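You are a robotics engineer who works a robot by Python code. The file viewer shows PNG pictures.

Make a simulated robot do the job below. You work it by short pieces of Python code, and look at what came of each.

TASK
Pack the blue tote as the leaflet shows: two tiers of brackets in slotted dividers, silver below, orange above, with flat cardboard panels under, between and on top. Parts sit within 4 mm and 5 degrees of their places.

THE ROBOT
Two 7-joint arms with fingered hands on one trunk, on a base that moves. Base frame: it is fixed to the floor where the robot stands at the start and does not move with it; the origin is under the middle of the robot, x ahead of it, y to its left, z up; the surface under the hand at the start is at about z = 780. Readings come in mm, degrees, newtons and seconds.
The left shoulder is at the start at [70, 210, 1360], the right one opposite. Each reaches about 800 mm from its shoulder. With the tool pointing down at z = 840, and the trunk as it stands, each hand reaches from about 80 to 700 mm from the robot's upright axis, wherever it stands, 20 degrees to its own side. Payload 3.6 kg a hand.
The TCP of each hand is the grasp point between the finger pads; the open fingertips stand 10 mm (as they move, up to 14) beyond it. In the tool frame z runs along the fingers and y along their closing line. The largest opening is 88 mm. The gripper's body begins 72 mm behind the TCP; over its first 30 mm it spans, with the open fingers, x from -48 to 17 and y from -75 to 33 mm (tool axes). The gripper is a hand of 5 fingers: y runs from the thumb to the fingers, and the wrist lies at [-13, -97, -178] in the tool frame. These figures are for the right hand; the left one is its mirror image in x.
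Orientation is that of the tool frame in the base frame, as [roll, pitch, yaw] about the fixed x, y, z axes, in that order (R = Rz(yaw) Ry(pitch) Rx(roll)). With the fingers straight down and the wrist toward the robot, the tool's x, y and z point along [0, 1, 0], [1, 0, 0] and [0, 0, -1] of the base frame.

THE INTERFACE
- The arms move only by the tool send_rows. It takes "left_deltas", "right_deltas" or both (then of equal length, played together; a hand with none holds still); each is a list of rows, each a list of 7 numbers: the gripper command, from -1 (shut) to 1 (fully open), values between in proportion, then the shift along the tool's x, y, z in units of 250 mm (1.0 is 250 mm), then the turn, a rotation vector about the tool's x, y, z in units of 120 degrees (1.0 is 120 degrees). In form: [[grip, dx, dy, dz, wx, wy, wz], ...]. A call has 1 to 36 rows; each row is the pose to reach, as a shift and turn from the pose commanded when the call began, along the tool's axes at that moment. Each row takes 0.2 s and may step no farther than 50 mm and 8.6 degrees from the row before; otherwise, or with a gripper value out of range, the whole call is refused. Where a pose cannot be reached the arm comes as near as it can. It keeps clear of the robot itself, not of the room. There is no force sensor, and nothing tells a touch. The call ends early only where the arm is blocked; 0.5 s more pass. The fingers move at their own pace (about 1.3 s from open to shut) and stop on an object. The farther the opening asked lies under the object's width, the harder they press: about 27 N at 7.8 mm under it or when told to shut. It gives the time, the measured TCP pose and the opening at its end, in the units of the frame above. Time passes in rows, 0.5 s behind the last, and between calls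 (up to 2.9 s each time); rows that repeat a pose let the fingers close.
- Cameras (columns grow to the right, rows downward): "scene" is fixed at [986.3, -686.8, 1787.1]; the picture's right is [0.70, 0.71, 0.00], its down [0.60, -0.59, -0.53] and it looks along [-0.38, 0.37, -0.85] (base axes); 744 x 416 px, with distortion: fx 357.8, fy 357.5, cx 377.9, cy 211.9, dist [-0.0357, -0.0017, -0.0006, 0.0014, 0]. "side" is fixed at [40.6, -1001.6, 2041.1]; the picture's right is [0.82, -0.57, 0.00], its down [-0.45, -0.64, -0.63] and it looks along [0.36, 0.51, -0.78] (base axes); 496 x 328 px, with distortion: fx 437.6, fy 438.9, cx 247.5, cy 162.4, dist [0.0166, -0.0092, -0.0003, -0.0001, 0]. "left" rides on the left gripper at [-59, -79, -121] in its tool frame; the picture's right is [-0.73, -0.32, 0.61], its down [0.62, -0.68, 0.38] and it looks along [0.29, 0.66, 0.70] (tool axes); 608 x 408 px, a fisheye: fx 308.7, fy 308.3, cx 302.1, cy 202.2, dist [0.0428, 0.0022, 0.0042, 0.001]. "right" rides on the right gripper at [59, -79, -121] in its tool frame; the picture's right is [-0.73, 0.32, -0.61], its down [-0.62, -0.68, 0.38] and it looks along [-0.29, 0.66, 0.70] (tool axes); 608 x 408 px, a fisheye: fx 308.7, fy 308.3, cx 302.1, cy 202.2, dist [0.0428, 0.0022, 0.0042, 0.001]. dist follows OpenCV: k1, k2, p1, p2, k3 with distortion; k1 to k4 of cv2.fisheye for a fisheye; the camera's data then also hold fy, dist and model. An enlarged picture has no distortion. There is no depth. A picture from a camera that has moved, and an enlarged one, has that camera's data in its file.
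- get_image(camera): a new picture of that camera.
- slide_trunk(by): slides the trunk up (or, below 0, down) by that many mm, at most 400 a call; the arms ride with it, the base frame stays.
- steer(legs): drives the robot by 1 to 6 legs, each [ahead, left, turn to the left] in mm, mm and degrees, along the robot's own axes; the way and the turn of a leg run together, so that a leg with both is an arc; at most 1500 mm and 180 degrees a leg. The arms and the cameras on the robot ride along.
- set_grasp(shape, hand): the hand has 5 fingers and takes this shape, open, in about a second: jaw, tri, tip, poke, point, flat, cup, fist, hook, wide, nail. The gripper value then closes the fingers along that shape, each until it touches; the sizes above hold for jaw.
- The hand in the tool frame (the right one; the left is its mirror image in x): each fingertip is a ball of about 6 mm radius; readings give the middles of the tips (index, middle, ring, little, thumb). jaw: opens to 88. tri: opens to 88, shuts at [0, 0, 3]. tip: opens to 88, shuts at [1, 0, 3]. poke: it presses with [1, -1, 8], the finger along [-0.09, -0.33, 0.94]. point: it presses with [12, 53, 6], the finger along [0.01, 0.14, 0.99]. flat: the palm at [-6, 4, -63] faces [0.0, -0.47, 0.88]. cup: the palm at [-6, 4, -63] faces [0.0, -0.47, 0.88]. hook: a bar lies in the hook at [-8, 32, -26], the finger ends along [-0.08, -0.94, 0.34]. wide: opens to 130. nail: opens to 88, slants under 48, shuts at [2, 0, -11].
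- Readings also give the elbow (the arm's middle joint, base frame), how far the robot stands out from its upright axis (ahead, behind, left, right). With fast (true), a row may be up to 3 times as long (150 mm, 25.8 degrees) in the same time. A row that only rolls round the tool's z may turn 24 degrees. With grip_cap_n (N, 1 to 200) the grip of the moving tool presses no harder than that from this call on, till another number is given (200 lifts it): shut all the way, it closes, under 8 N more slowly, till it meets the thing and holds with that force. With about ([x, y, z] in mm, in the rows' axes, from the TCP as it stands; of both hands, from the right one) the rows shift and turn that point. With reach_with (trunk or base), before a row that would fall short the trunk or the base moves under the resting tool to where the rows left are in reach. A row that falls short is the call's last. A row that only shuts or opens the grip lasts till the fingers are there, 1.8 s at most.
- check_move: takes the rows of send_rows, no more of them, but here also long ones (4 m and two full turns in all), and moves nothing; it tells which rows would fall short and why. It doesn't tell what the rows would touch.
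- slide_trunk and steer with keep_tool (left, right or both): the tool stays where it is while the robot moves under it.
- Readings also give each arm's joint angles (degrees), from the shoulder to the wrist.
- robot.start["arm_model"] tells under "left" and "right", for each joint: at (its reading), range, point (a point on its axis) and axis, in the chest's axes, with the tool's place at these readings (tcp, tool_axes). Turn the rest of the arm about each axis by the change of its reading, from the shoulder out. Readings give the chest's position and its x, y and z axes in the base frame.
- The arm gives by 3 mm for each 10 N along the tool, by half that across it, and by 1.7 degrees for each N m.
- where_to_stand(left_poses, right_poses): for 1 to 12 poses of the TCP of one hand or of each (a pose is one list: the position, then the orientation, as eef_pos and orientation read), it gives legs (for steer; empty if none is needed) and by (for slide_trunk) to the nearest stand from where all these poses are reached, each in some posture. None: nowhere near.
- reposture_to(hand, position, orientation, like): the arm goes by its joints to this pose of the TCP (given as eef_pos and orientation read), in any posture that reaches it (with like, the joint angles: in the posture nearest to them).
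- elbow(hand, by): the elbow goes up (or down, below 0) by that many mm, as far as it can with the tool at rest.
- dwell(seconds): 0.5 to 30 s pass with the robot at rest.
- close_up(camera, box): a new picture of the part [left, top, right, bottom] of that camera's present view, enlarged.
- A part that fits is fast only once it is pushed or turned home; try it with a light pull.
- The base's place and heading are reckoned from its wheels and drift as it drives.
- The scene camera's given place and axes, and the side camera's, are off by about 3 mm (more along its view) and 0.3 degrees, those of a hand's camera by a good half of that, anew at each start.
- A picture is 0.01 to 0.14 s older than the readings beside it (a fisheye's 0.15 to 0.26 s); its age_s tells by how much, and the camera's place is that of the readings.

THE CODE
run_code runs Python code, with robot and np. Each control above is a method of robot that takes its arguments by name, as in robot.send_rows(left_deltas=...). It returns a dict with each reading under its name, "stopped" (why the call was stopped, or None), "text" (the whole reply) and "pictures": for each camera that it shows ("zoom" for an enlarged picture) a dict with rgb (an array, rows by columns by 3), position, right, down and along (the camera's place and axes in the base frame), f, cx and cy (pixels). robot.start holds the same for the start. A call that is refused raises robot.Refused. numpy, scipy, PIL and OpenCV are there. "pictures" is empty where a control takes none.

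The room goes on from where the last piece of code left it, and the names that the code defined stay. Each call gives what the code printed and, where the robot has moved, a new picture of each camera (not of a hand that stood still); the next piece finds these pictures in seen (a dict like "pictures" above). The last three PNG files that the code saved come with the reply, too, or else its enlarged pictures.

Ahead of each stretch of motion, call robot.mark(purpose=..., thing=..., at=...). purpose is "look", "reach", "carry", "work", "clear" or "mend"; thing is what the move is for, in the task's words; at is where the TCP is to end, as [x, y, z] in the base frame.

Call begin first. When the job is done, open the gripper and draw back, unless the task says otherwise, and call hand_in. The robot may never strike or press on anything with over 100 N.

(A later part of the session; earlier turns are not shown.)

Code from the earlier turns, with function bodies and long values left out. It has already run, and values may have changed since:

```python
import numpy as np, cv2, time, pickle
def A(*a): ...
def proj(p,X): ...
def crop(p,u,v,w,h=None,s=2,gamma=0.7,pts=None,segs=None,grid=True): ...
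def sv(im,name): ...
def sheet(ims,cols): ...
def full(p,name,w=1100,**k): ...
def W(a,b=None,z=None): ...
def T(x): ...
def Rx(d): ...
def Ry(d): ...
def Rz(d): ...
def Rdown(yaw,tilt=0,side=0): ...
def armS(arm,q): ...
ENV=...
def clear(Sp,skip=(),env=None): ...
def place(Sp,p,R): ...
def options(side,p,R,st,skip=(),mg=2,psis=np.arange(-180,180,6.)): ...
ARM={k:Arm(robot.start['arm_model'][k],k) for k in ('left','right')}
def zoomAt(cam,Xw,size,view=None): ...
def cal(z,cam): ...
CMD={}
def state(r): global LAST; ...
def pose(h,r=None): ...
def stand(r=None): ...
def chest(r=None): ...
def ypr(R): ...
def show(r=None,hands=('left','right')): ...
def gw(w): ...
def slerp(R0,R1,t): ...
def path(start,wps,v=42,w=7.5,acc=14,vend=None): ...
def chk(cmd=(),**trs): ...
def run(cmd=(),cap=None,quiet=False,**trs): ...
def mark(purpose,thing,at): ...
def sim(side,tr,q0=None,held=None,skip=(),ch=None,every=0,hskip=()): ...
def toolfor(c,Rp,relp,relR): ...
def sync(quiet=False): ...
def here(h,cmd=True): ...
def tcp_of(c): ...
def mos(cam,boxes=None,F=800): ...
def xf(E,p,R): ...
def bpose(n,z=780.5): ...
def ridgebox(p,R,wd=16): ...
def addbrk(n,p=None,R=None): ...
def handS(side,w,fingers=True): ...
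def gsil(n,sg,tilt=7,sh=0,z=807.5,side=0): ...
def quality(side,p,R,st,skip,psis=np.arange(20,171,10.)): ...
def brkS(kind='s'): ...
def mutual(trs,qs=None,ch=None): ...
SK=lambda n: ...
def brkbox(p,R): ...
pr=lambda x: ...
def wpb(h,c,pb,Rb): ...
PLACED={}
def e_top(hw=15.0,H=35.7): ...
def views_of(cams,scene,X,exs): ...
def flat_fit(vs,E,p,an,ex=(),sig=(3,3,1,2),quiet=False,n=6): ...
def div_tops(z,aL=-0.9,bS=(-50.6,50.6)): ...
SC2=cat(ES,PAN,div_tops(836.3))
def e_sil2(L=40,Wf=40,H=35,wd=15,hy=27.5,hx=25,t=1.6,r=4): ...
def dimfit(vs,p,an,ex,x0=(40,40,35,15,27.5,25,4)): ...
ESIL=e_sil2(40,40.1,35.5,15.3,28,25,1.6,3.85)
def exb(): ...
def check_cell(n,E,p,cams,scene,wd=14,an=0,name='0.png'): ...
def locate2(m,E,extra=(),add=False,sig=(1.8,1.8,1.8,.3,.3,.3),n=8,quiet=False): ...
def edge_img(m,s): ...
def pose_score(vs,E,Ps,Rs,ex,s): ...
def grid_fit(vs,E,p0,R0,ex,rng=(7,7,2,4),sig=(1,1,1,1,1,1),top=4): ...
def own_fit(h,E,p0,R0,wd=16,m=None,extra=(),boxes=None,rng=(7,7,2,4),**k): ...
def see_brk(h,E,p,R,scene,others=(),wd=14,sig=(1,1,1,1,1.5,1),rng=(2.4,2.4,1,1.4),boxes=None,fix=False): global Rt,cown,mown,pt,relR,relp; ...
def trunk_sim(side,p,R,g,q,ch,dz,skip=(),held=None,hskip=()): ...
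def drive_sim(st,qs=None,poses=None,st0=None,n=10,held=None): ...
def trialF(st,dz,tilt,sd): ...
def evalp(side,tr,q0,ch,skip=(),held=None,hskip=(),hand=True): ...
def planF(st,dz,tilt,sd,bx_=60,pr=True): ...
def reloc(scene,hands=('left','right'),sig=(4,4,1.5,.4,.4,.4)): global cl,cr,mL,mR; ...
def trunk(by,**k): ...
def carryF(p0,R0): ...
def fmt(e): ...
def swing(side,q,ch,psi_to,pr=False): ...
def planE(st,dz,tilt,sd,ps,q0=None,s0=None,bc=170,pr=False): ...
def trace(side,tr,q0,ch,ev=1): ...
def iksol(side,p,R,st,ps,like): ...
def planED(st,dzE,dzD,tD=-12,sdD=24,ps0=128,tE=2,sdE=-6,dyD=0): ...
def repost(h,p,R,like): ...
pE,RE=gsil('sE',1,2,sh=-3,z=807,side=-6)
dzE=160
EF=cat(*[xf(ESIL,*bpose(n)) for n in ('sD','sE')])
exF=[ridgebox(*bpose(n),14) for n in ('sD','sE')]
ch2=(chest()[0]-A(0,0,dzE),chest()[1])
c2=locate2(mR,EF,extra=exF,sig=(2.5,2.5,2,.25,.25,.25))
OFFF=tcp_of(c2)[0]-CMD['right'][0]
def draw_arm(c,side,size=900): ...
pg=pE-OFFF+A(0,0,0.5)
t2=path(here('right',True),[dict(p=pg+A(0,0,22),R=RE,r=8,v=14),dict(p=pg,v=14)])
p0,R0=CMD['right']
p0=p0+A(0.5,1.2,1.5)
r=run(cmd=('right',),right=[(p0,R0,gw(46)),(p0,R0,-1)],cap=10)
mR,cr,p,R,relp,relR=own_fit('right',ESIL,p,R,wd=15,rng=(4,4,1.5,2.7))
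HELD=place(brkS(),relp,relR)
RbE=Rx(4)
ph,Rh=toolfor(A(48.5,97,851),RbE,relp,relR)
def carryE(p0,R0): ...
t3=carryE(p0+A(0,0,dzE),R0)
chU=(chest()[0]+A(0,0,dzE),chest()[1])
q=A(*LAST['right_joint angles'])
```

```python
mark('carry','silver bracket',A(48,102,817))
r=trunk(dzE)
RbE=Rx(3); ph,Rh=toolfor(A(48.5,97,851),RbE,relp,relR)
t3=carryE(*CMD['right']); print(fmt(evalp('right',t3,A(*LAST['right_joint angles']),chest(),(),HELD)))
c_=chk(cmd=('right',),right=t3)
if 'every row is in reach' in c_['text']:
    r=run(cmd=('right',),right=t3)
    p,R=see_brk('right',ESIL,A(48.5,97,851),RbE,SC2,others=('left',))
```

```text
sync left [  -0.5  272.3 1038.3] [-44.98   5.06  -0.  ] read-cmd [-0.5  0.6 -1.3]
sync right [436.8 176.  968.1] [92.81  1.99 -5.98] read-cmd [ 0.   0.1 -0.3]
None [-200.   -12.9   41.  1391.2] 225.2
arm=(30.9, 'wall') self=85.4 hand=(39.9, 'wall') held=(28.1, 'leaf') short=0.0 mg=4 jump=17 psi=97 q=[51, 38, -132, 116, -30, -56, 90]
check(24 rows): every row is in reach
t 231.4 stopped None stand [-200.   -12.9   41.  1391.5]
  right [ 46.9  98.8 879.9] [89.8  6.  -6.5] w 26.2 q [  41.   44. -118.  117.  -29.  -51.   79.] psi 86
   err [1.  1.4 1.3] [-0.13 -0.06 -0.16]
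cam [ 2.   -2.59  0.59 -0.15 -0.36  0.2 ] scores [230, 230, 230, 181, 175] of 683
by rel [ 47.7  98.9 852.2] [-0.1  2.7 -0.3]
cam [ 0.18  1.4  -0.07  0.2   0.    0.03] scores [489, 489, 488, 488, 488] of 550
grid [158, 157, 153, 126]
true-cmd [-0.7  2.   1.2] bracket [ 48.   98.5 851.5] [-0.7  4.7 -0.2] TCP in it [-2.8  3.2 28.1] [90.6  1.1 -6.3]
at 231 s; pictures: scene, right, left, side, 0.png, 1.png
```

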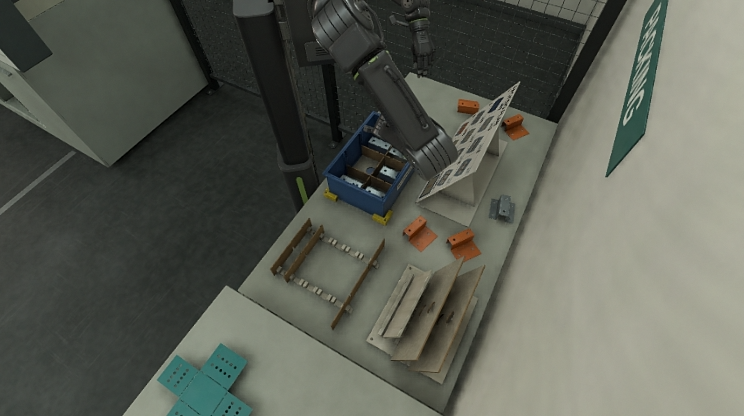

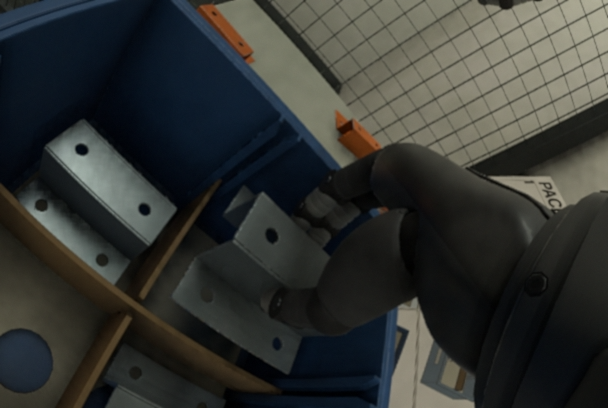

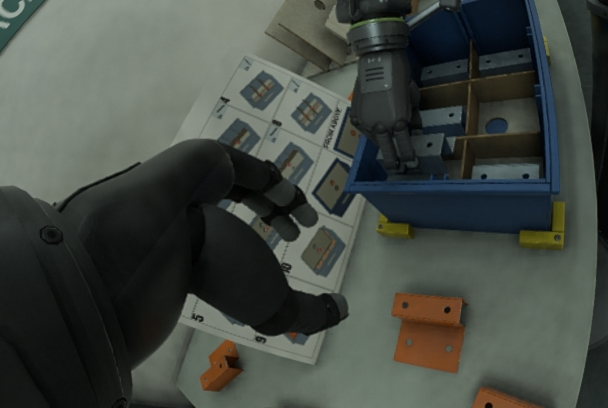

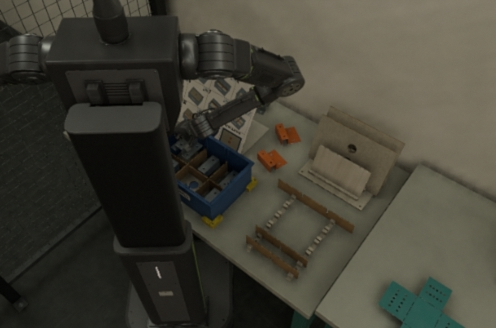

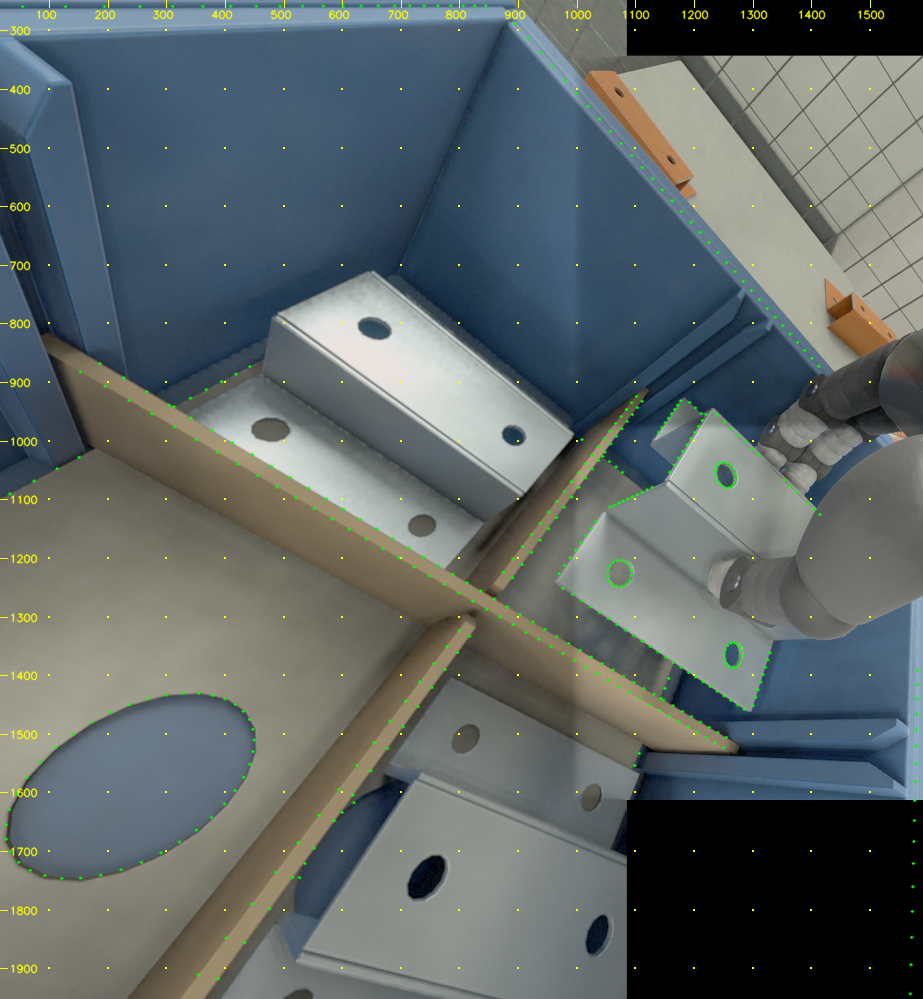

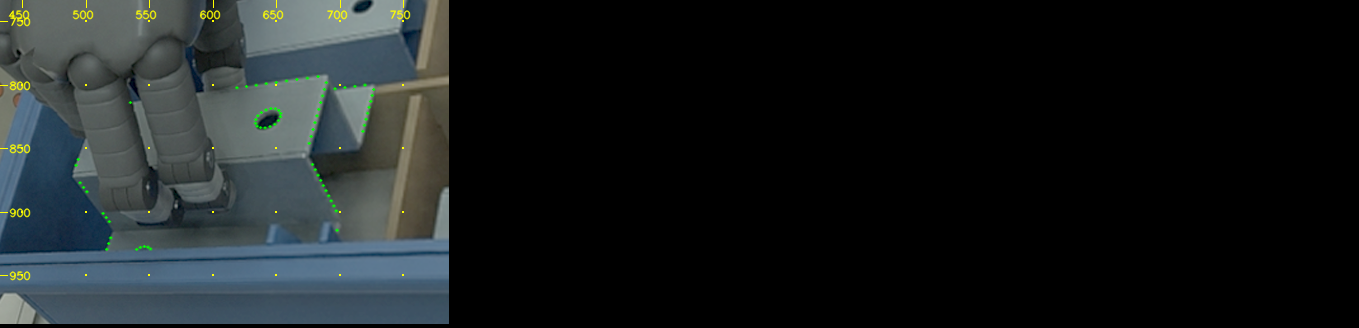

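```python
Rb=Rx(4.5)
w1=wpb('right',cown,A(50.2,100,839),Rb); w2=wpb('right',cown,A(50.4,100,793.5),Rb)
tr=path(here('right',True),[dict(p=w1[0],R=w1[1],r=5,v=12),dict(p=w2[0],R=w2[1],v=16)],acc=8)
sim('right',[(p_+A(-0.7,2,1.2),R_,gw(32)) for p_,R_,g in tr],skip=('floor',))
r=run(cmd=('right',),right=tr)
p,R=see_brk('right',ESIL,A(50.4,100.4,793),Rb,SC2,others=('left',))
```

```text
right 5 rows arm (43.7, 'rib2')@4 self (162.1, 'chest')@0 hand (4.0, 'toteL')@1 held - short 0.0 psi [86, 87, 87, 87, 87] end [  36.   38. -117.  102.  -35.  -44.   86.]
t 232.9 stopped None stand [-200.   -12.9   41.  1391.1]
  right [ 48.   99.6 820.7] [90.3  6.1 -6.4] w 26.3 q [  36.   38. -117.  102.  -36.  -45.   87.] psi 87
   err [-0.3  0.6  0.2] [ 0.19  0.27 -0.38]
cam [-1.48 -2.63  1.14 -0.24  0.04  0.38] scores [171, 167, 155, 141, 117] of 574
by rel [ 49.1  99.7 791.3] [-0.3  4.8  0.1]
cam [ 0.88  1.61 -0.21  0.23 -0.12  0.05] scores [508, 508, 508, 508, 508] of 580
grid [69, 68, 68, 61]
true-cmd [-2.   1.6 -0.9] bracket [ 49.2  98.6 791.5] [-1.1  3.4 -0.3] TCP in it [-3.1  3.7 27.8] [91.4  2.4 -6.7]
at 233 s; pictures: scene, right, side, 0.png, 1.png
```

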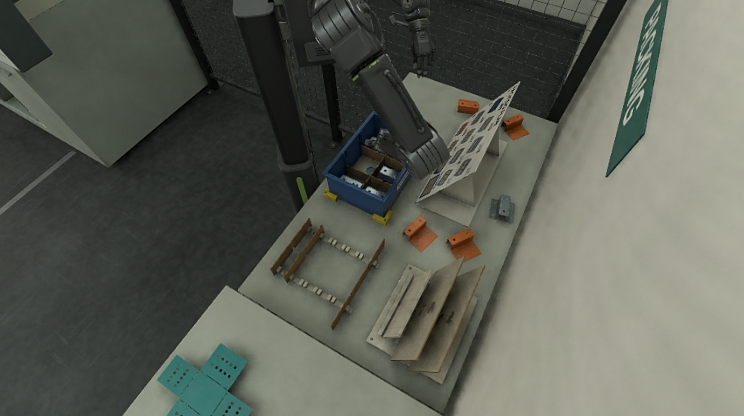

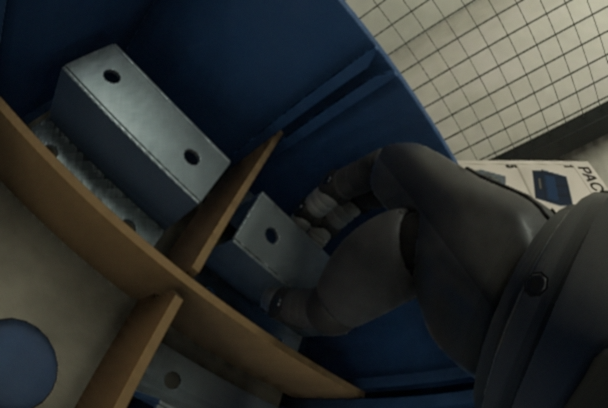

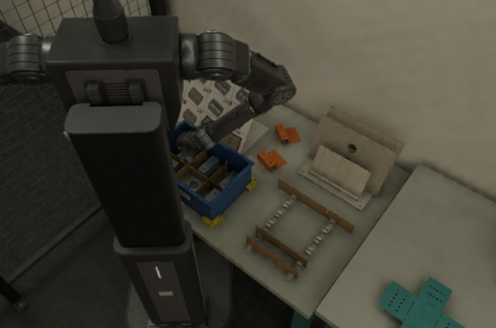

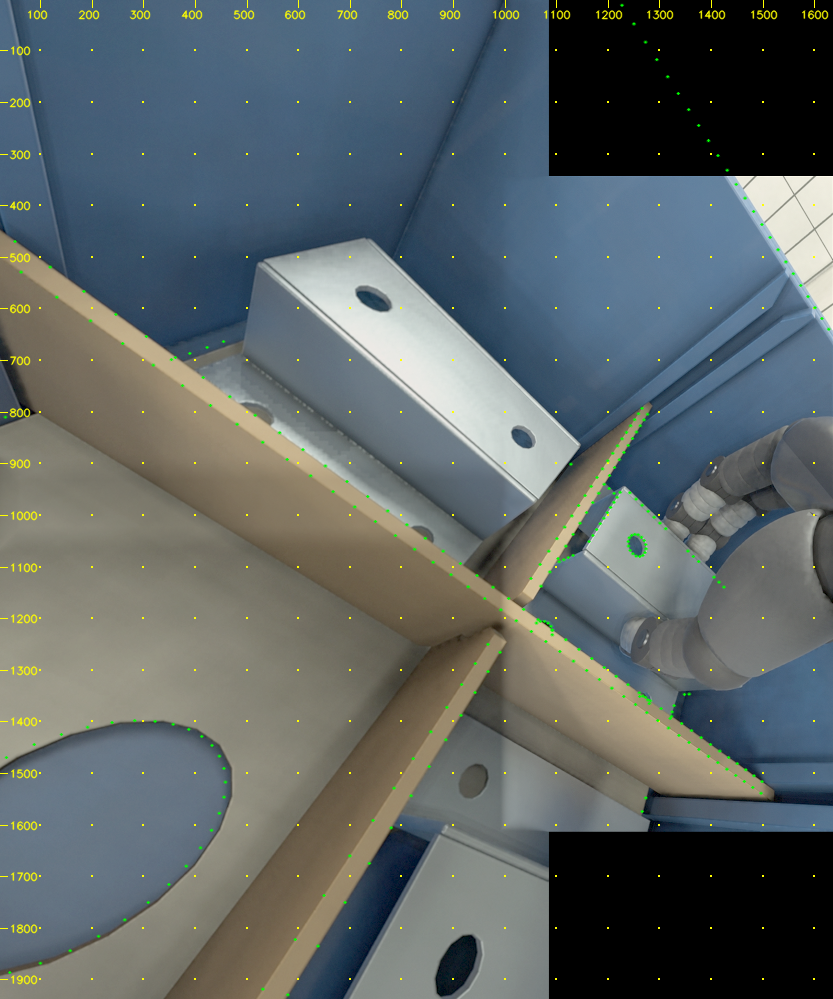

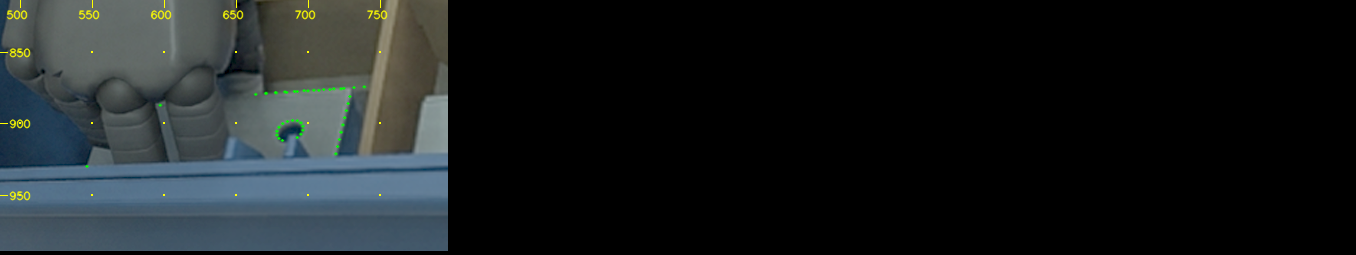

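```python
p0,R0=CMD['right']; p1_=p0+A(1.3,1.4,0); p2_=p1_+A(0,0,-1.5)
r=run(cmd=('right',),right=[(p1_,R0,-1),(p2_,R0,-1),(p2_,R0,gw(40))],quiet=True)
tr=path(here('right',True),[dict(p=p2_+A(0,0,30),v=16,r=10),dict(p=p2_+A(0,-14,105),r=35),dict(p=A(95,20,965),R=Rdown(78,3,-2))])
print(fmt(evalp('right',tr,A(*LAST['right_joint angles']),chest(),('floor',))))
mark('clear','silver bracket',tr[-1][0])
r=run(cmd=('right',),right=tr)
p,R=check_cell('sE',ESIL,A(50.4,100.5,788.3),('right','left'),SC2)
```

```text
arm=(50.1, 'rib2') self=109.8 hand=(38.1, 'table') short=0.0 mg=7 jump=8 psi=116 q=[49, 69, -121, 137, -24, -49, 80]
t 237.1 stopped None stand [-200.   -12.9   41.  1391.6]
  right [ 96.8  21.  967.3] [78.   3.  -2.2] w 38.1 q [  48.   68. -120.  138.  -24.  -50.   79.] psi 114
   err [1.8 1.  2.3] [-0.04 -0.2  -0.01]
cam [ 0.89 -1.94  1.15  0.03 -0.07  0.07] scores [449, 449, 449, 449, 449] of 882
cam [ 0.77  0.91 -0.07  0.21 -0.12  0.09] scores [650, 650, 650, 650, 650] of 749
flat [ 50.3  99.8 788.8] -0.2 [169, 169, 169, 168, 151, 95]
flat [ 50.3  99.8 788.8] -0.2 [111, 111, 111]
flat [ 50.5  99.9 788.8] 0.1 [59, 58, 57]
at 237 s; pictures: scene, right, side, 0.png
```

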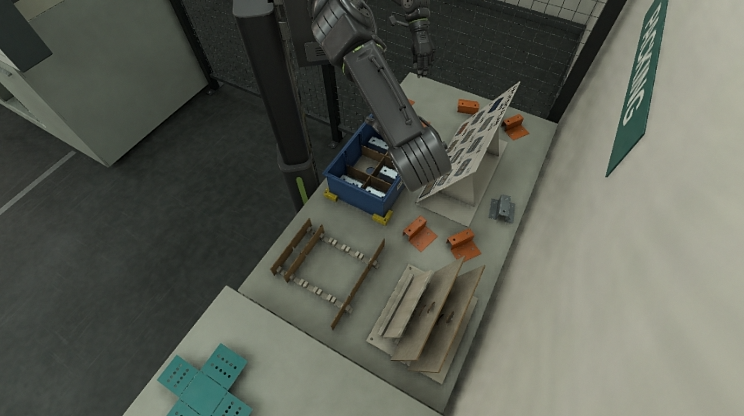

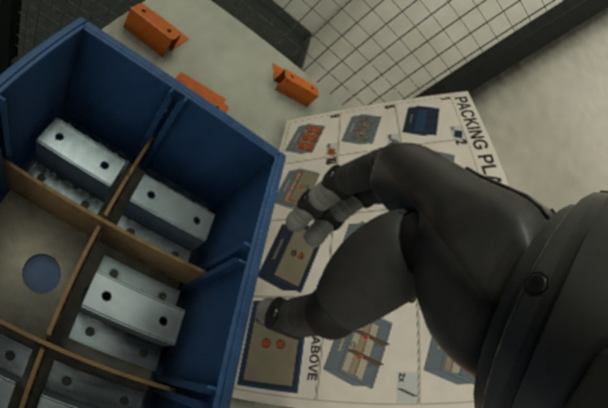

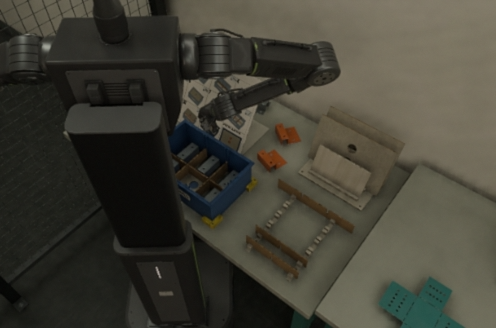

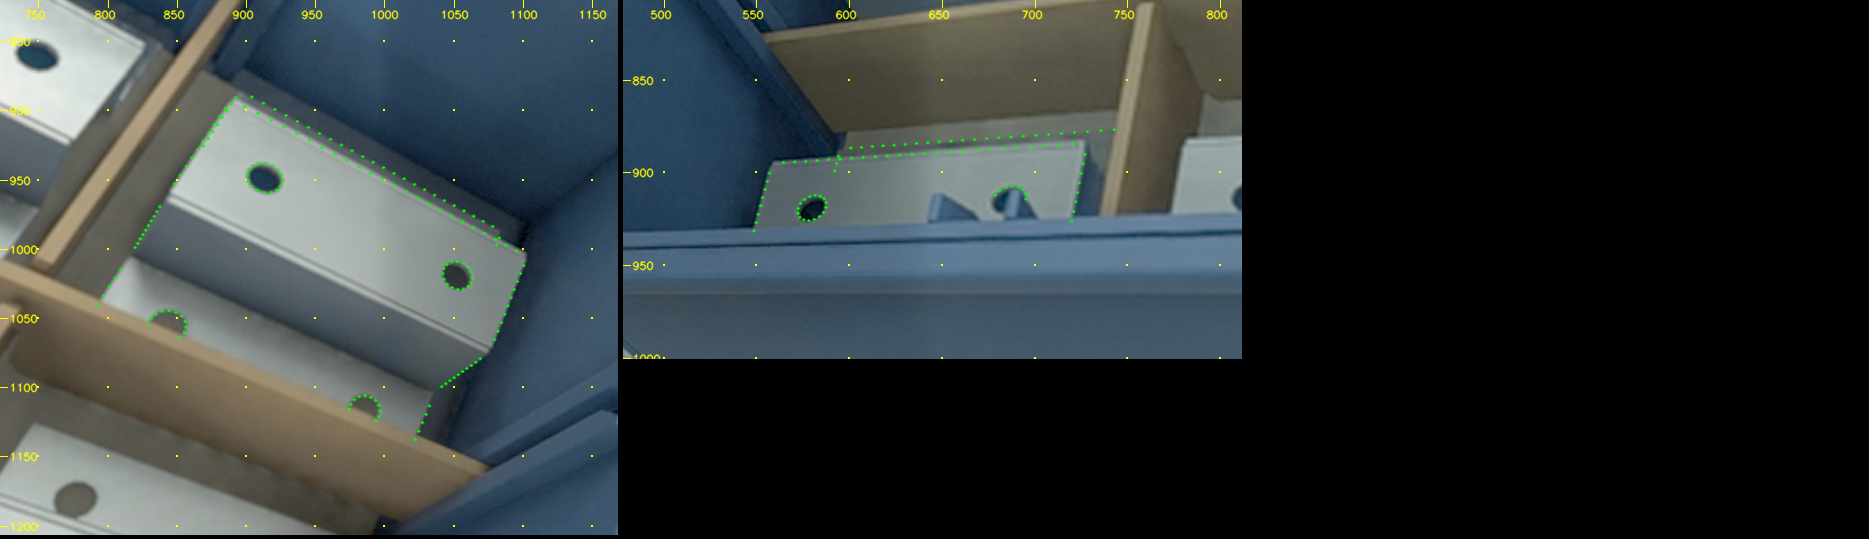

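```python
PLACED['sE']=(A(50.3,99.8,788.3),Rz(-0.2)); addbrk('sE',*PLACED['sE'])
st=stand(); q0=A(*LAST['right_joint angles']); ch=chest()
def planD(tD,sdD,dyD,dzD,sh=0,best_=True):
    pD,RD=gsil('sD',1,tD,sh=sh,z=805.5,side=sdD); RD=Rz(dyD)@RD; sk=SK('sD')
    t4=path(here('right',True),[dict(p=A(215,-125,968),R=Rdown(58,0,5),r=70),dict(p=A(385,-130,975),R=slerp(Rdown(58,0,5),RD,0.8),r=60),dict(p=pD+A(-4,-30,dzD+40),R=RD,g=gw(54),r=15),dict(p=pD+A(0,0,dzD+35))],v=38); e4=evalp('right',t4,q0,ch,sk)
    chD=(ch[0]-A(0,0,dzD),ch[1]); t5=path((pD+A(0,0,35),RD,gw(54)),[dict(p=pD,v=14)]); e5=evalp('right',t5,e4['q'],chD,sk)
    b=quality('right',pD,RD,(st[0],st[1],st[2],st[3]-dzD),sk,psis=np.arange(30,150,10.)) if best_ else None
    print((tD,sdD,dyD,dzD),'way',e4['arm'],e4['hand'],e4['short'],e4['jump'],'| pick',e5['arm'],e5['hand'],'psi',e5['psi'],'| best',b and (b[0],b[1][0])); return t4,t5,e4,e5,pD,RD
for c_ in ((-12,24,0),(-12,20,10),(-8,20,15),(-8,16,20),(-4,16,25),(-16,20,0),(-16,16,10),(-12,16,18),(-20,12,5),(-12,30,0)): planD(*c_,160)
```

```text
(-12, 24, 0, 160) way (83.7, 'wall') (24.1, 'wall') 20.4 68 | pick (1.0, 'leaf') (24.1, 'wall') psi 149 | best (24.9, np.float64(80.0))
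(-12, 20, 10, 160) way (75.2, 'wall') (23.7, 'wall') 20.5 88 | pick (6.6, 'leaf') (23.7, 'wall') psi 155 | best (26.9, np.float64(80.0))
(-8, 20, 15, 160) way (58.7, 'wall') (25.2, 'wall') 20.4 90 | pick (5.9, 'leaf') (25.2, 'wall') psi 152 | best (30.9, np.float64(80.0))
(-8, 16, 20, 160) way (49.3, 'wall') (24.5, 'wall') 20.4 77 | pick (9.5, 'leaf') (24.5, 'wall') psi 153 | best (27.0, np.float64(80.0))
(-4, 16, 25, 160) way (40.9, 'wall') (25.1, 'wall') 13.0 97 | pick (31.9, 'leaf') (25.1, 'wall') psi 134 | best (32.7, np.float64(80.0))
(-16, 20, 0, 160) way (50.6, 'wall') (23.2, 'wall') 0.1 39 | pick (14.2, 'leaf') (23.2, 'wall') psi 78 | best (20.3, np.float64(80.0))
(-16, 16, 10, 160) way (39.8, 'wall') (23.1, 'wall') 0.0 43 | pick (15.5, 'leaf') (23.1, 'wall') psi 72 | best (26.8, np.float64(130.0))
(-12, 16, 18, 160) way (53.7, 'wall') (22.2, 'wall') 20.5 44 | pick (4.7, 'leaf') (22.2, 'wall') psi 161 | best (27.3, np.float64(130.0))
(-20, 12, 5, 160) way (35.2, 'wall') (22.4, 'wall') 0.1 33 | pick (13.4, 'leaf') (22.4, 'wall') psi 84 | best (29.3, np.float64(130.0))
(-12, 30, 0, 160) way (59.1, 'wall') (24.0, 'wall') 11.4 86 | pick (24.5, 'leaf') (24.0, 'wall') psi 123 | best (35.5, np.float64(80.0))
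at 237 s; pictures: none, as the robot has not moved
```

```python
pD,RD=gsil('sD',1,-12,sh=3,z=805.5,side=26); sk=SK('sD'); dzD=160
for ps in range(40,141,10):
    o=options('right',pD,RD,(st[0],st[1],st[2],st[3]-dzD),sk,psis=[ps]); print(ps,[(x[2],x[1].round(0).astype(int).tolist()) for x in o][:2])
def tryD(wps):
    t=path(here('right',True),wps+[dict(p=pD+A(-4,-30,dzD+40),R=RD,g=gw(54),r=15),dict(p=pD+A(0,0,dzD+35))],v=38); print(fmt(evalp('right',t,q0,ch,sk))); return t
ta=tryD([dict(p=A(215,-125,968),R=Rdown(78,0,0),r=70),dict(p=A(385,-130,975),R=Rdown(55,-6,15),r=60)])
tb=tryD([dict(p=A(215,-110,950),R=Rdown(60,8,15),r=70),dict(p=A(385,-130,960),R=Rdown(35,-4,24),r=60)])
tc=tryD([dict(p=A(215,-110,950),R=Rdown(40,0,0),r=70),dict(p=A(385,-130,960),R=Rdown(20,-10,15),r=60)])
td=tryD([dict(p=A(230,20,1090),R=Rdown(60,0,5),r=70),dict(p=A(400,30,1090),R=Rdown(20,-10,22),r=60)])
trace('right',ta,q0,ch,2)
```

```text
40 [((17.6, 'leaf'), [8, 33, -1, 85, -139, 60, -145]), ((17.5, 'leaf'), [8, 33, -1, 85, 41, -60, 35])]
50 [((22.7, 'leaf'), [9, 40, -9, 85, -135, 56, -139]), ((22.6, 'leaf'), [9, 40, -9, 85, 45, -56, 41])]
60 [((26.8, 'leaf'), [11, 46, -18, 85, -131, 51, -133]), ((26.7, 'leaf'), [11, 46, -18, 85, 49, -51, 47])]
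70 [((29.2, 'leaf'), [15, 52, -28, 85, -128, 45, -127]), ((29.0, 'leaf'), [15, 52, -28, 85, 52, -45, 53])]
80 [((30.0, 'leaf'), [22, 58, -41, 85, -125, 40, -121]), ((29.9, 'leaf'), [22, 58, -41, 85, 55, -40, 59])]
90 [((30.1, 'leaf'), [31, 62, -57, 85, -123, 34, -114]), ((30.0, 'leaf'), [31, 62, -57, 85, 57, -34, 66])]
100 [((29.6, 'leaf'), [45, 65, -77, 85, -122, 28, -107]), ((29.5, 'leaf'), [45, 65, -77, 85, 58, -28, 73])]
110 [((27.3, 'leaf'), [60, 65, -98, 85, -122, 22, -99]), ((27.2, 'leaf'), [60, 65, -98, 85, 58, -22, 81])]
120 [((24.5, 'leaf'), [74, 63, -118, 85, -126, 17, -87]), ((24.4, 'leaf'), [74, 63, -118, 85, 54, -17, 93])]
130 [((21.8, 'leaf'), [85, 59, -135, 85, -137, 11, -68]), ((21.6, 'leaf'), [85, 59, -135, 85, 43, -11, 112])]
140 []
arm=(60.8, 'wall') self=124.5 hand=(23.4, 'wall') short=13.8 mg=2 jump=71 psi=131 q=[96, 59, -144, 89, 50, -12, 108]
arm=(68.2, 'wall') self=127.6 hand=(23.4, 'wall') short=14.2 mg=1 jump=94 psi=137 q=[93, 57, -146, 85, -12, -4, 171]
arm=(59.3, 'wall') self=120.6 hand=(23.4, 'wall') short=0.1 mg=7 jump=26 psi=106 q=[62, 68, -95, 89, 61, -28, 78]
arm=(59.3, 'wall') self=115.9 hand=(23.4, 'wall') short=0.1 mg=1 jump=14 psi=110 q=[70, 67, -105, 89, 61, -25, 81]
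0 [104.   9. 965.] [  48.   72. -120.  137.  -24.  -46.   80.] psi 120 0.0 (176.6, 'toteF')
2 [145. -40. 966.] [  51.   85. -120.  134.  -26.  -30.   80.] psi 135 0.0 (173.0, 'leaf')
4 [195. -96. 968.] [  53.   95. -119.  126.  -29.  -12.   84.] psi 139 0.0 (164.2, 'leaf')
6 [ 264. -125.  970.] [ 41.  96. -99. 114. -20.   3.  86.] psi 137 0.0 (155.4, 'leaf')
8 [ 339. -128.  973.] [ 23.  92. -74.  98. -36.  16. 117.] psi 130 0.0 (127.9, 'wall')
10 [ 390. -102.  980.] [ 29.  86. -70.  89. -52.  23. 148.] psi 120 0.0 (77.8, 'wall')
12 [406. -50. 990.] [  89.   79. -135.   90.  -49.   12.  168.] psi 127 4.0 (70.2, 'wall')
14 [ 420.    4. 1000.] [  87.   71. -135.   86.  -30.    6.  168.] psi 129 13.8 (65.3, 'wall')
16 [ 431.   54. 1002.] [  97.   61. -145.   90.   50.  -12.  107.] psi 131 0.0 (62.1, 'wall')
at 237 s; pictures: none, as the robot has not moved
```

```python
trace('right',tc,q0,ch,2)
print([clear(place(handS('right',50),p_,R_),('wall',)) for p_,R_,g in tc][4:])
c_=chk(cmd=('right',),right=tc)
```

```text
0 [103.  11. 964.] [  47.   71. -119.  137.  -25.  -49.   82.] psi 119 0.0 (175.7, 'toteF')
2 [142. -30. 959.] [  45.   79. -118.  135.  -29.  -47.   93.] psi 133 0.0 (171.4, 'toteF')
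4 [188. -79. 954.] [  44.   86. -117.  131.  -29.  -44.  106.] psi 142 0.0 (169.6, 'toteF')
6 [ 252. -112.  953.] [  48.   91. -113.  124.  -20.  -34.  113.] psi 139 0.0 (147.2, 'leaf')
8 [ 323. -123.  956.] [  51.   92. -107.  111.    5.  -19.  103.] psi 132 0.0 (128.7, 'leaf')
10 [ 388. -101.  968.] [  55.   87. -102.   99.   54.  -15.   67.] psi 124 0.0 (105.1, 'wall')
12 [410. -34. 986.] [ 59.  80. -99.  96.  61. -21.  70.] psi 115 0.0 (81.5, 'wall')
14 [ 428.   32. 1004.] [ 62.  73. -95.  92.  62. -26.  75.] psi 108 0.0 (64.4, 'wall')
16 [ 433.   65. 1000.] [ 62.  68. -95.  89.  61. -28.  78.] psi 106 0.0 (59.3, 'wall')
[(36.8, 'leaf'), (28.0, 'leaf'), (31.8, 'leaf'), (48.4, 'leaf'), (68.3, 'leaf'), (82.8, 'pan2'), (77.7, 'leaf'), (67.1, 'leaf'), (59.1, 'leaf'), (65.6, 'leaf'), (73.8, 'leaf'), (77.5, 'leaf'), (78.8, 'leaf')]
check(17 rows): every row is in reach
at 237 s; pictures: scene, side
```

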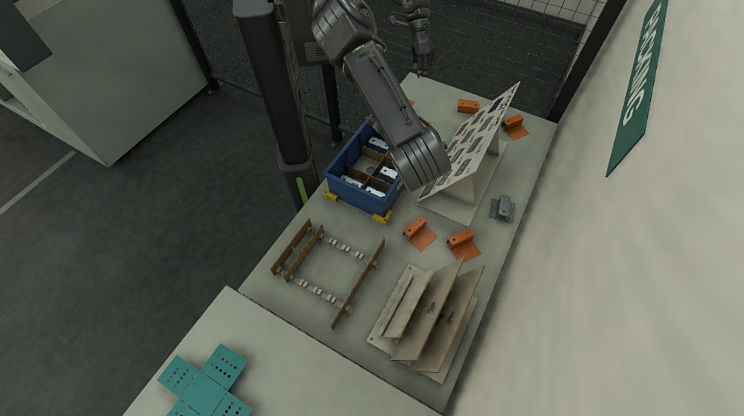

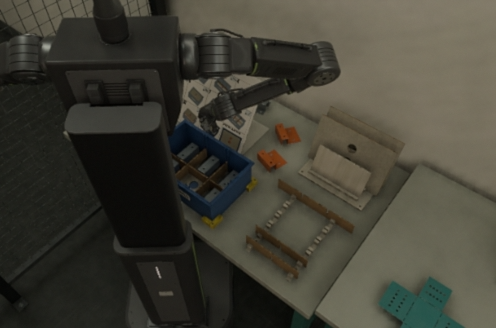

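```python
mark('reach','silver bracket',pD)
r=run(cmd=('right',),right=tc)
q=A(*LAST['right_joint angles']); trunk_sim('right',*here('right',True),q,chest(),-dzD,sk)
ch2=(chest()[0]-A(0,0,dzD),chest()[1]); t5=path((pD+A(0,0,35),RD,gw(54)),[dict(p=pD,v=14)]); print(fmt(evalp('right',t5,q,ch2,sk)))
mR=mos('right'); c=cal(mR,'right'); full(mR,'0.png',w=900)
```

```text
t 241.7 stopped None stand [-200.   -12.9   41.  1391.1]
  right [ 432.2   64.4 1003.9] [ 12.5 -12.2  25.9] w 55.9 q [ 63.  69. -96.  91.  60. -28.  80.] psi 106
   err [-0.5 -0.9  3.4] [-0.11  0.16 -0.04]
  trunk right -160 arm (1.1, 'leaf') hand (23.4, 'wall') held (999, '')
arm=(20.7, 'leaf') self=228.6 hand=(23.4, 'wall') short=0.0 mg=50 jump=2 psi=109 q=[60, 64, -97, 84, 58, -23, 80]
at 242 s; pictures: scene, right, side, 0.png
```

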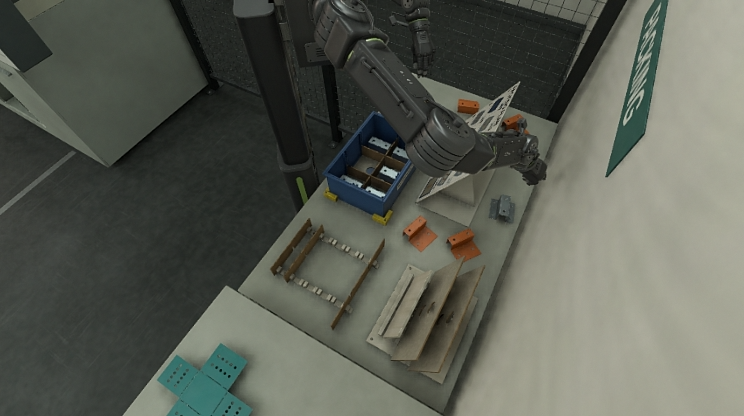

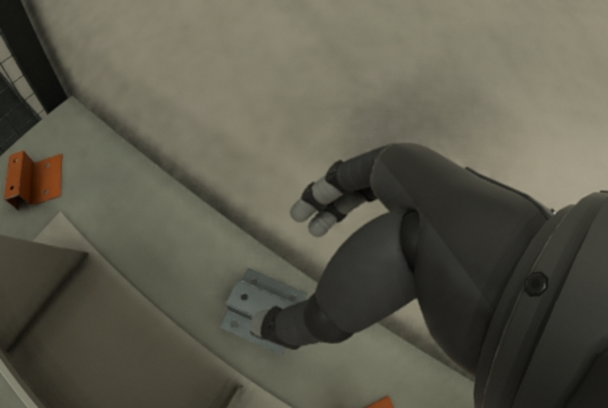

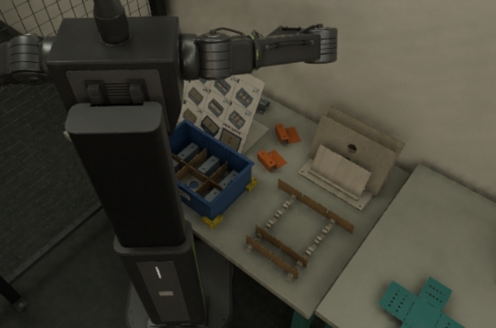

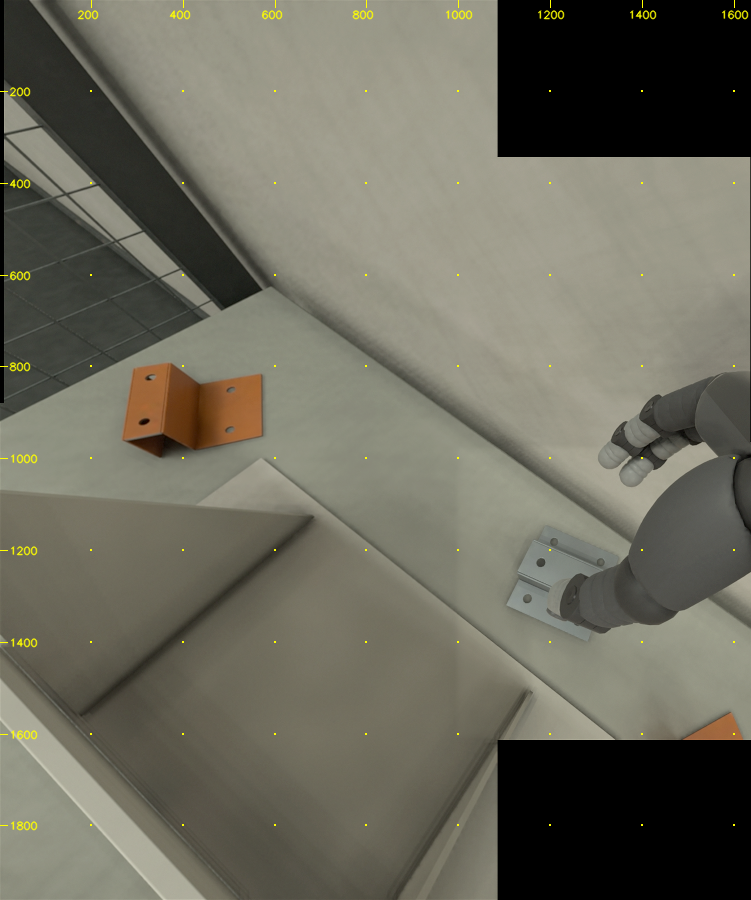

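```python
p0,R0=CMD['right']
for db,da in ((-40,3),(-60,3),(-80,3)):
    ta=path(here('right',True),[dict(p=p0+A(da,db,0))]); e=evalp('right',ta,q,chest(),sk); print(db,fmt(e)); trunk_sim('right',*ta[-1],e['q'],chest(),-dzD,sk)
    tb=path((ta[-1][0]-A(0,0,dzD),R0,gw(54)),[dict(p=pD+A(2,-8,30),r=12),dict(p=pD+A(2,2,0),v=14)],v=24); print('   ',fmt(evalp('right',tb,e['q'],ch2,sk)),[clear(place(handS('right',54),p_,R_),env={k:ENV[k] for k in ('sD','sDf')})[0] for p_,R_,g in tb])
EF=xf(ESIL,*bpose('sD')); exF=[ridgebox(*bpose('sD'),14)]
c2=locate2(mR,EF,extra=exF,sig=(2.5,2.5,2,.15,.15,.15)); OFFF=tcp_of(c2)[0]-CMD['right'][0]; print('true-cmd',OFFF.round(1))
```

```text
-40 arm=(56.6, 'wall') self=235.5 hand=(20.4, 'wall') short=0.0 mg=50 jump=3 psi=110 q=[63, 73, -97, 91, 66, -24, 72]
  trunk right -160 arm (13.4, 'leaf') hand (20.4, 'wall') held (999, '')
    arm=(19.1, 'leaf') self=228.0 hand=(20.8, 'wall') short=0.0 mg=50 jump=3 psi=109 q=[60, 64, -97, 83, 59, -23, 79] [8.8, 8.1, 8.0, 0.3]
-60 arm=(56.8, 'wall') self=235.4 hand=(20.4, 'wall') short=0.0 mg=49 jump=3 psi=112 q=[63, 75, -98, 91, 68, -22, 69]
  trunk right -160 arm (23.3, 'leaf') hand (20.4, 'wall') held (999, '')
    arm=(19.3, 'leaf') self=228.0 hand=(20.7, 'wall') short=0.0 mg=50 jump=4 psi=109 q=[60, 64, -97, 83, 59, -23, 79] [13.1, 8.1, 8.1, 7.5, 0.3]
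-80 arm=(57.2, 'wall') self=235.3 hand=(20.4, 'wall') short=0.0 mg=48 jump=4 psi=113 q=[62, 78, -99, 91, 72, -21, 64]
  trunk right -160 arm (36.3, 'leaf') hand (20.4, 'wall') held (999, '')
    arm=(19.3, 'leaf') self=228.0 hand=(20.6, 'wall') short=0.0 mg=49 jump=4 psi=109 q=[60, 64, -97, 83, 59, -23, 79] [21.6, 11.4, 7.9, 8.2, 7.3, 0.3]
cam [ 2.97  3.41 -2.98 -0.12  0.08  0.01] scores [133, 133, 133, 133, 133] of 150
true-cmd [-2.2 -5.1  1.4]
at 242 s; pictures: none, as the robot has not moved
```

```python
ta=path(here('right',True),[dict(p=p0+A(4,-68,0))])
r=run(cmd=('right',),right=ta)
trunk_sim('right',*here('right',True),A(*LAST['right_joint angles']),chest(),-dzD,sk)
r=trunk(-dzD)
pg=pD-OFFF+A(0,-1,0.5)
tb=path(here('right',True),[dict(p=pg+A(0,-6,30),R=RD,r=12),dict(p=pg,v=12)],v=24); print(fmt(evalp('right',tb,A(*LAST['right_joint angles']),chest(),sk)))
r=run(cmd=('right',),right=tb)
mR,cr,p,R,relp,relR=own_fit('right',ESIL,bpose('sD')[0]-OFFF*A(1,1,0),bpose('sD')[1],wd=15)
```

```text
t 243.1 stopped None stand [-200.   -12.9   41.  1391.1]
  right [437.2  -3.1 999.4] [ 12.5 -12.2  25.9] w 55.9 q [ 61.  77. -97.  92.  69. -22.  67.] psi 112
   err [ 0.5 -0.4 -1.1] [-0.11  0.16 -0.04]
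  trunk right -160 arm (28.5, 'leaf') hand (19.4, 'wall') held (999, '')
sync left [ -0.5 272.3 878.3] [-44.98   5.06  -0.  ] read-cmd [ 1.5 -0.3  1.7]
sync right [436.2  -3.4 838.7] [ 12.56 -11.93  26.  ] read-cmd [-0.5 -0.6  1.3]
None [-200.   -12.9   41.  1233. ] 245.5
arm=(19.6, 'leaf') self=227.2 hand=(20.1, 'wall') short=0.0 mg=50 jump=4 psi=108 q=[59, 63, -96, 83, 59, -23, 79]
t 247.3 stopped None stand [-200.  -13.   41. 1233.]
  right [435.1  69.  808.5] [ 12.5 -11.7  25.7] w 55.9 q [ 58.  64. -94.  84.  57. -25.  80.] psi 107
   err [ 0.2 -0.3  3.9] [-0.24 -0.4   0.01]
grid [91, 82, 72, 71]
[433.1  72.3 777.7] [-77.8  -0.4   0.5] TCP in bracket [ 3.5  0.9 26.9] [ 90.5 -11.6  26.5]
at 247 s; pictures: scene, right, left, side, 0.png
```

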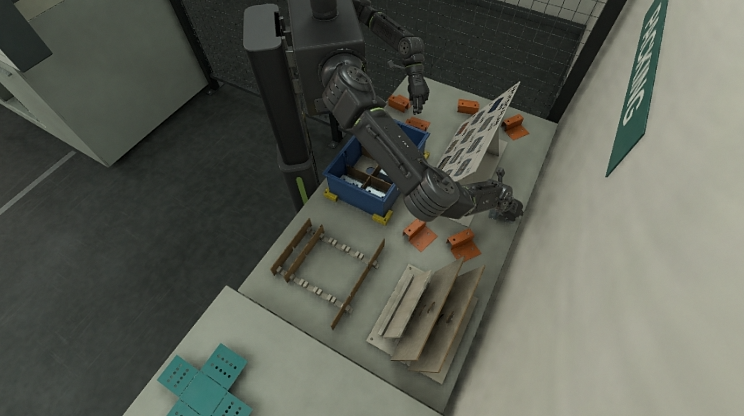

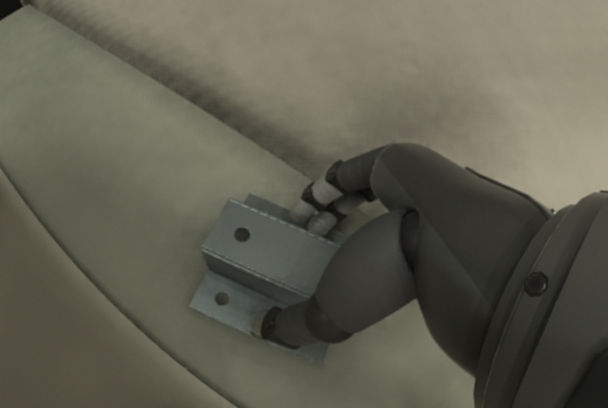

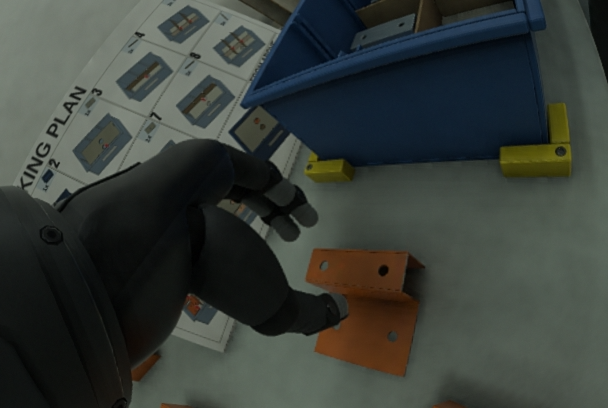

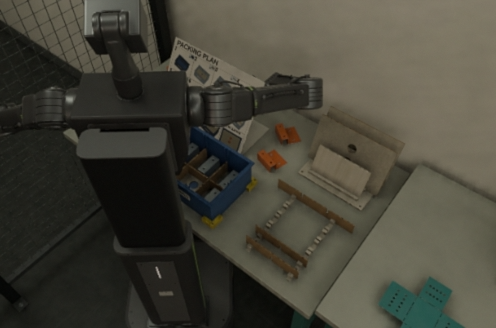

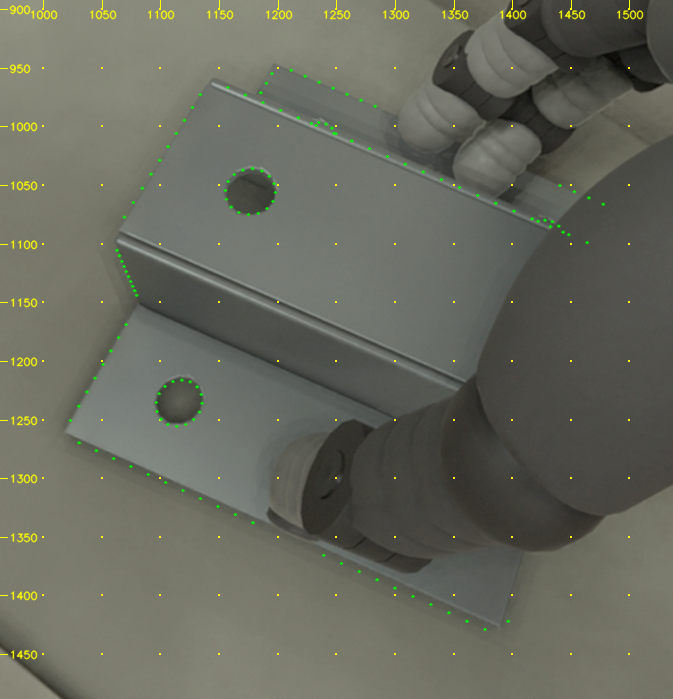

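```python
g_=robot.get_image(camera='right'); print({k:v for k,v in g_.items() if 'pos' in k})
print(T(mR['pose'][0]),tcp_of(cr)[0],CMD['right'][0])
z1=cal(zoomAt('scene',W(432,60,830),70),'scene'); z2=cal(zoomAt('scene',W(380,0,960),130),'scene')
H,Wd=z1['rgb'].shape[:2]; sv(sheet([crop(z1,Wd/2,H/2,Wd,H,s=950/Wd,gamma=0.55,grid=False),crop(z2,Wd/2,H/2,Wd,H,s=950/Wd,gamma=0.55,grid=False)],2),'0.png')
```

```text
{}
[434.89  69.38 804.6 ] [434.89  69.38 804.6 ] [434.89  69.38 804.6 ]
at 247 s; pictures: 0.png
```

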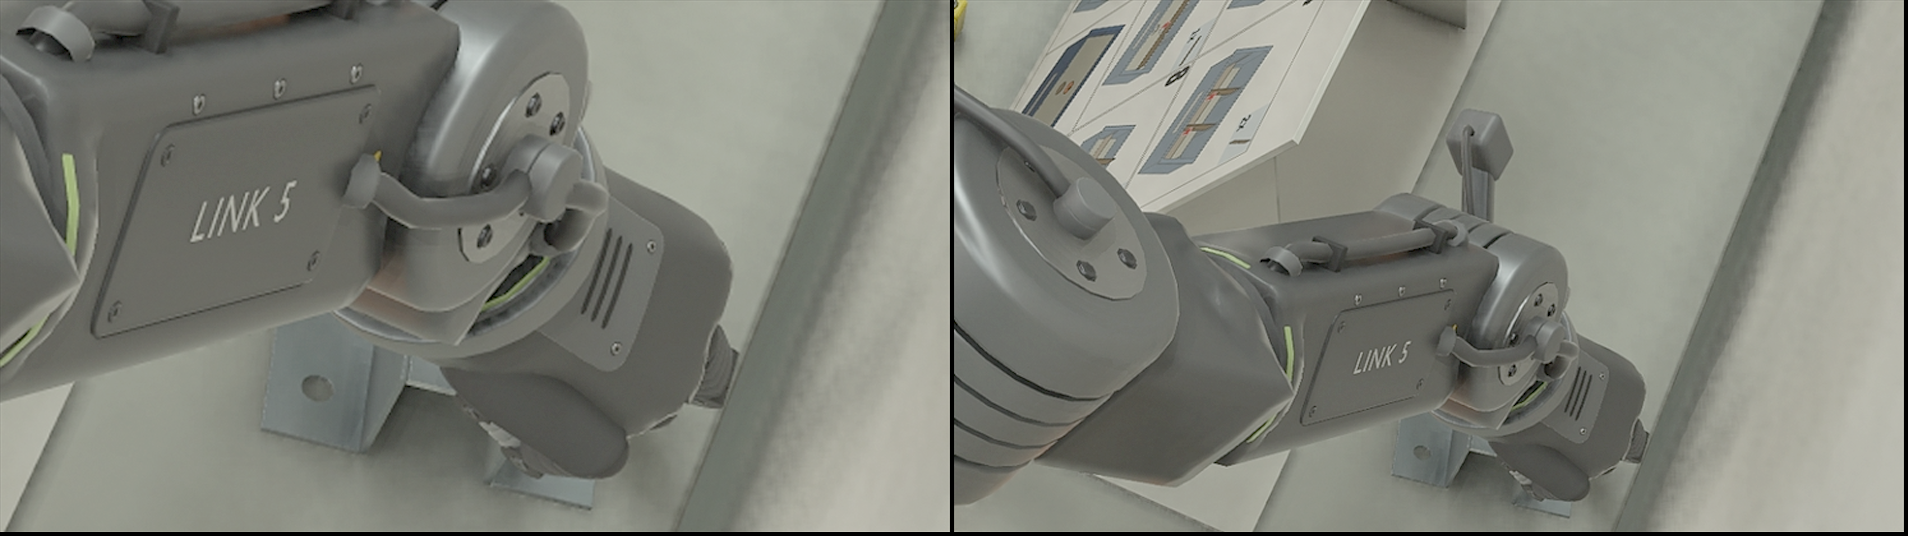

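```python
p0,R0=CMD['right']; p0=p0+A(-0.3,1.5,1.2)
r=run(cmd=('right',),right=[(p0,R0,gw(48)),(p0,R0,-1)],cap=10)
mR,cr,p,R,relp,relR=own_fit('right',ESIL,p,R,wd=15,rng=(4,4,1.5,2.7)); print(LAST['right_fingertips'])
for k in ('sD','sDf'): ENV.pop(k)
HELD=place(brkS(),relp,relR); q=A(*LAST['right_joint angles'])
t6=path(here('right',True),[dict(p=p0+A(0,-2,22),v=14,r=10),dict(p=p0+A(0,-90,60))],v=30); e6=evalp('right',t6,q,chest(),('table',),HELD,('table','leafbase')); print(fmt(e6))
trunk_sim('right',t6[-1][0],R0,gw(32),e6['q'],chest(),dzD,(),HELD)
chU=(chest()[0]+A(0,0,dzD),chest()[1]); RbD=Rx(8)@Ry(-9); ph,Rh=toolfor(A(-49,0,858),RbD,relp,relR); print(ypr(Rh))
def carryD(p0,R0): return path((p0,R0,-1),[dict(p=A(385,-135,1000),R=slerp(R0,Rh,0.1),r=60),dict(p=A(200,-135,975),R=slerp(R0,Rh,0.5),r=70),dict(p=A(ph[0],ph[1],972),R=Rh,r=35),dict(p=ph,v=24)],v=38)
t7=carryD(t6[-1][0]+A(0,0,dzD),R0); print(fmt(evalp('right',t7,e6['q'],chU,(),HELD))); trace('right',t7,e6['q'],chU,2)
```

```text
t 248.6 stopped None stand [-200.   -12.9   41.  1232. ]
  right [434.7  70.4 806.2] [ 12.8 -11.9  25.8] w 31.8 q [ 58.  64. -94.  84.  57. -24.  80.] psi 107
   err [ 0.1 -0.5  0.4] [-0.18 -0.12  0.23]
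grid [105, 105, 104, 71]
[432.4  74.4 778.4] [-80.1   0.   -0.1] TCP in bracket [ 3.8  1.6 27.4] [ 92.6 -12.   25.9]
[[7.7, 20.0, 3.1], [-6.8, 21.1, 2.4], [-21.2, -5.6, -53.6], [-30.4, -6.5, -57.6], [1.3, -21.4, 1.7]]
arm=(17.3, 'leaf') self=228.9 hand=(31.5, 'wall') held=(36.3, 'oB') short=0.1 mg=49 jump=5 psi=111 q=[63, 81, -95, 95, 74, -24, 62]
  trunk right 160 arm (38.3, 'leaf') hand (27.2, 'wall') held (36.3, 'oB')
[90.69 -4.31 16.64]
arm=(62.9, 'wall') self=87.0 hand=(36.1, 'wall') held=(33.2, 'leaf') short=0.1 mg=0 jump=24 psi=92 q=[37, 51, -124, 123, 157, 37, -96]
0 [ 429.  -32. 1023.] [ 62.  83. -96.  95.  76. -23.  59.] psi 112 0.0 (62.9, 'wall')
2 [ 404.  -90. 1010.] [ 58.  90. -99.  97.  93. -15.  36.] psi 120 0.0 (85.8, 'wall')
4 [ 348. -133.  995.] [  60.   96. -110.  102.  129.  -10.  -11.] psi 129 0.0 (138.9, 'wall')
6 [ 273. -135.  985.] [  70.  101. -125.  111.  136.   -8.  -34.] psi 133 0.1 (164.4, 'pan2')
8 [ 199. -126.  977.] [  70.  102. -132.  120.  131.   -4.  -44.] psi 138 0.1 (183.1, 'leaf')
10 [130. -98. 974.] [  36.   95. -108.  129.  139.    8.  -61.] psi 147 0.0 (187.4, 'leaf')
12 [ 64. -62. 973.] [  27.   87. -102.  136.  162.   19.  -95.] psi 144 0.0 (185.2, 'toteF')
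14 [ -3. -27. 973.] [  43.   72. -123.  141.  164.   35. -102.] psi 130 0.0 (186.8, 'toteR')
16 [-49.  -2. 943.] [  43.   56. -127.  136.  162.   43. -101.] psi 91 0.0 (162.1, 'ribR')
18 [-50.  -2. 897.] [  38.   52. -124.  126.  158.   39.  -97.] psi 92 0.0 (116.4, 'ribR')
at 249 s; pictures: scene, right, side, 0.png
```

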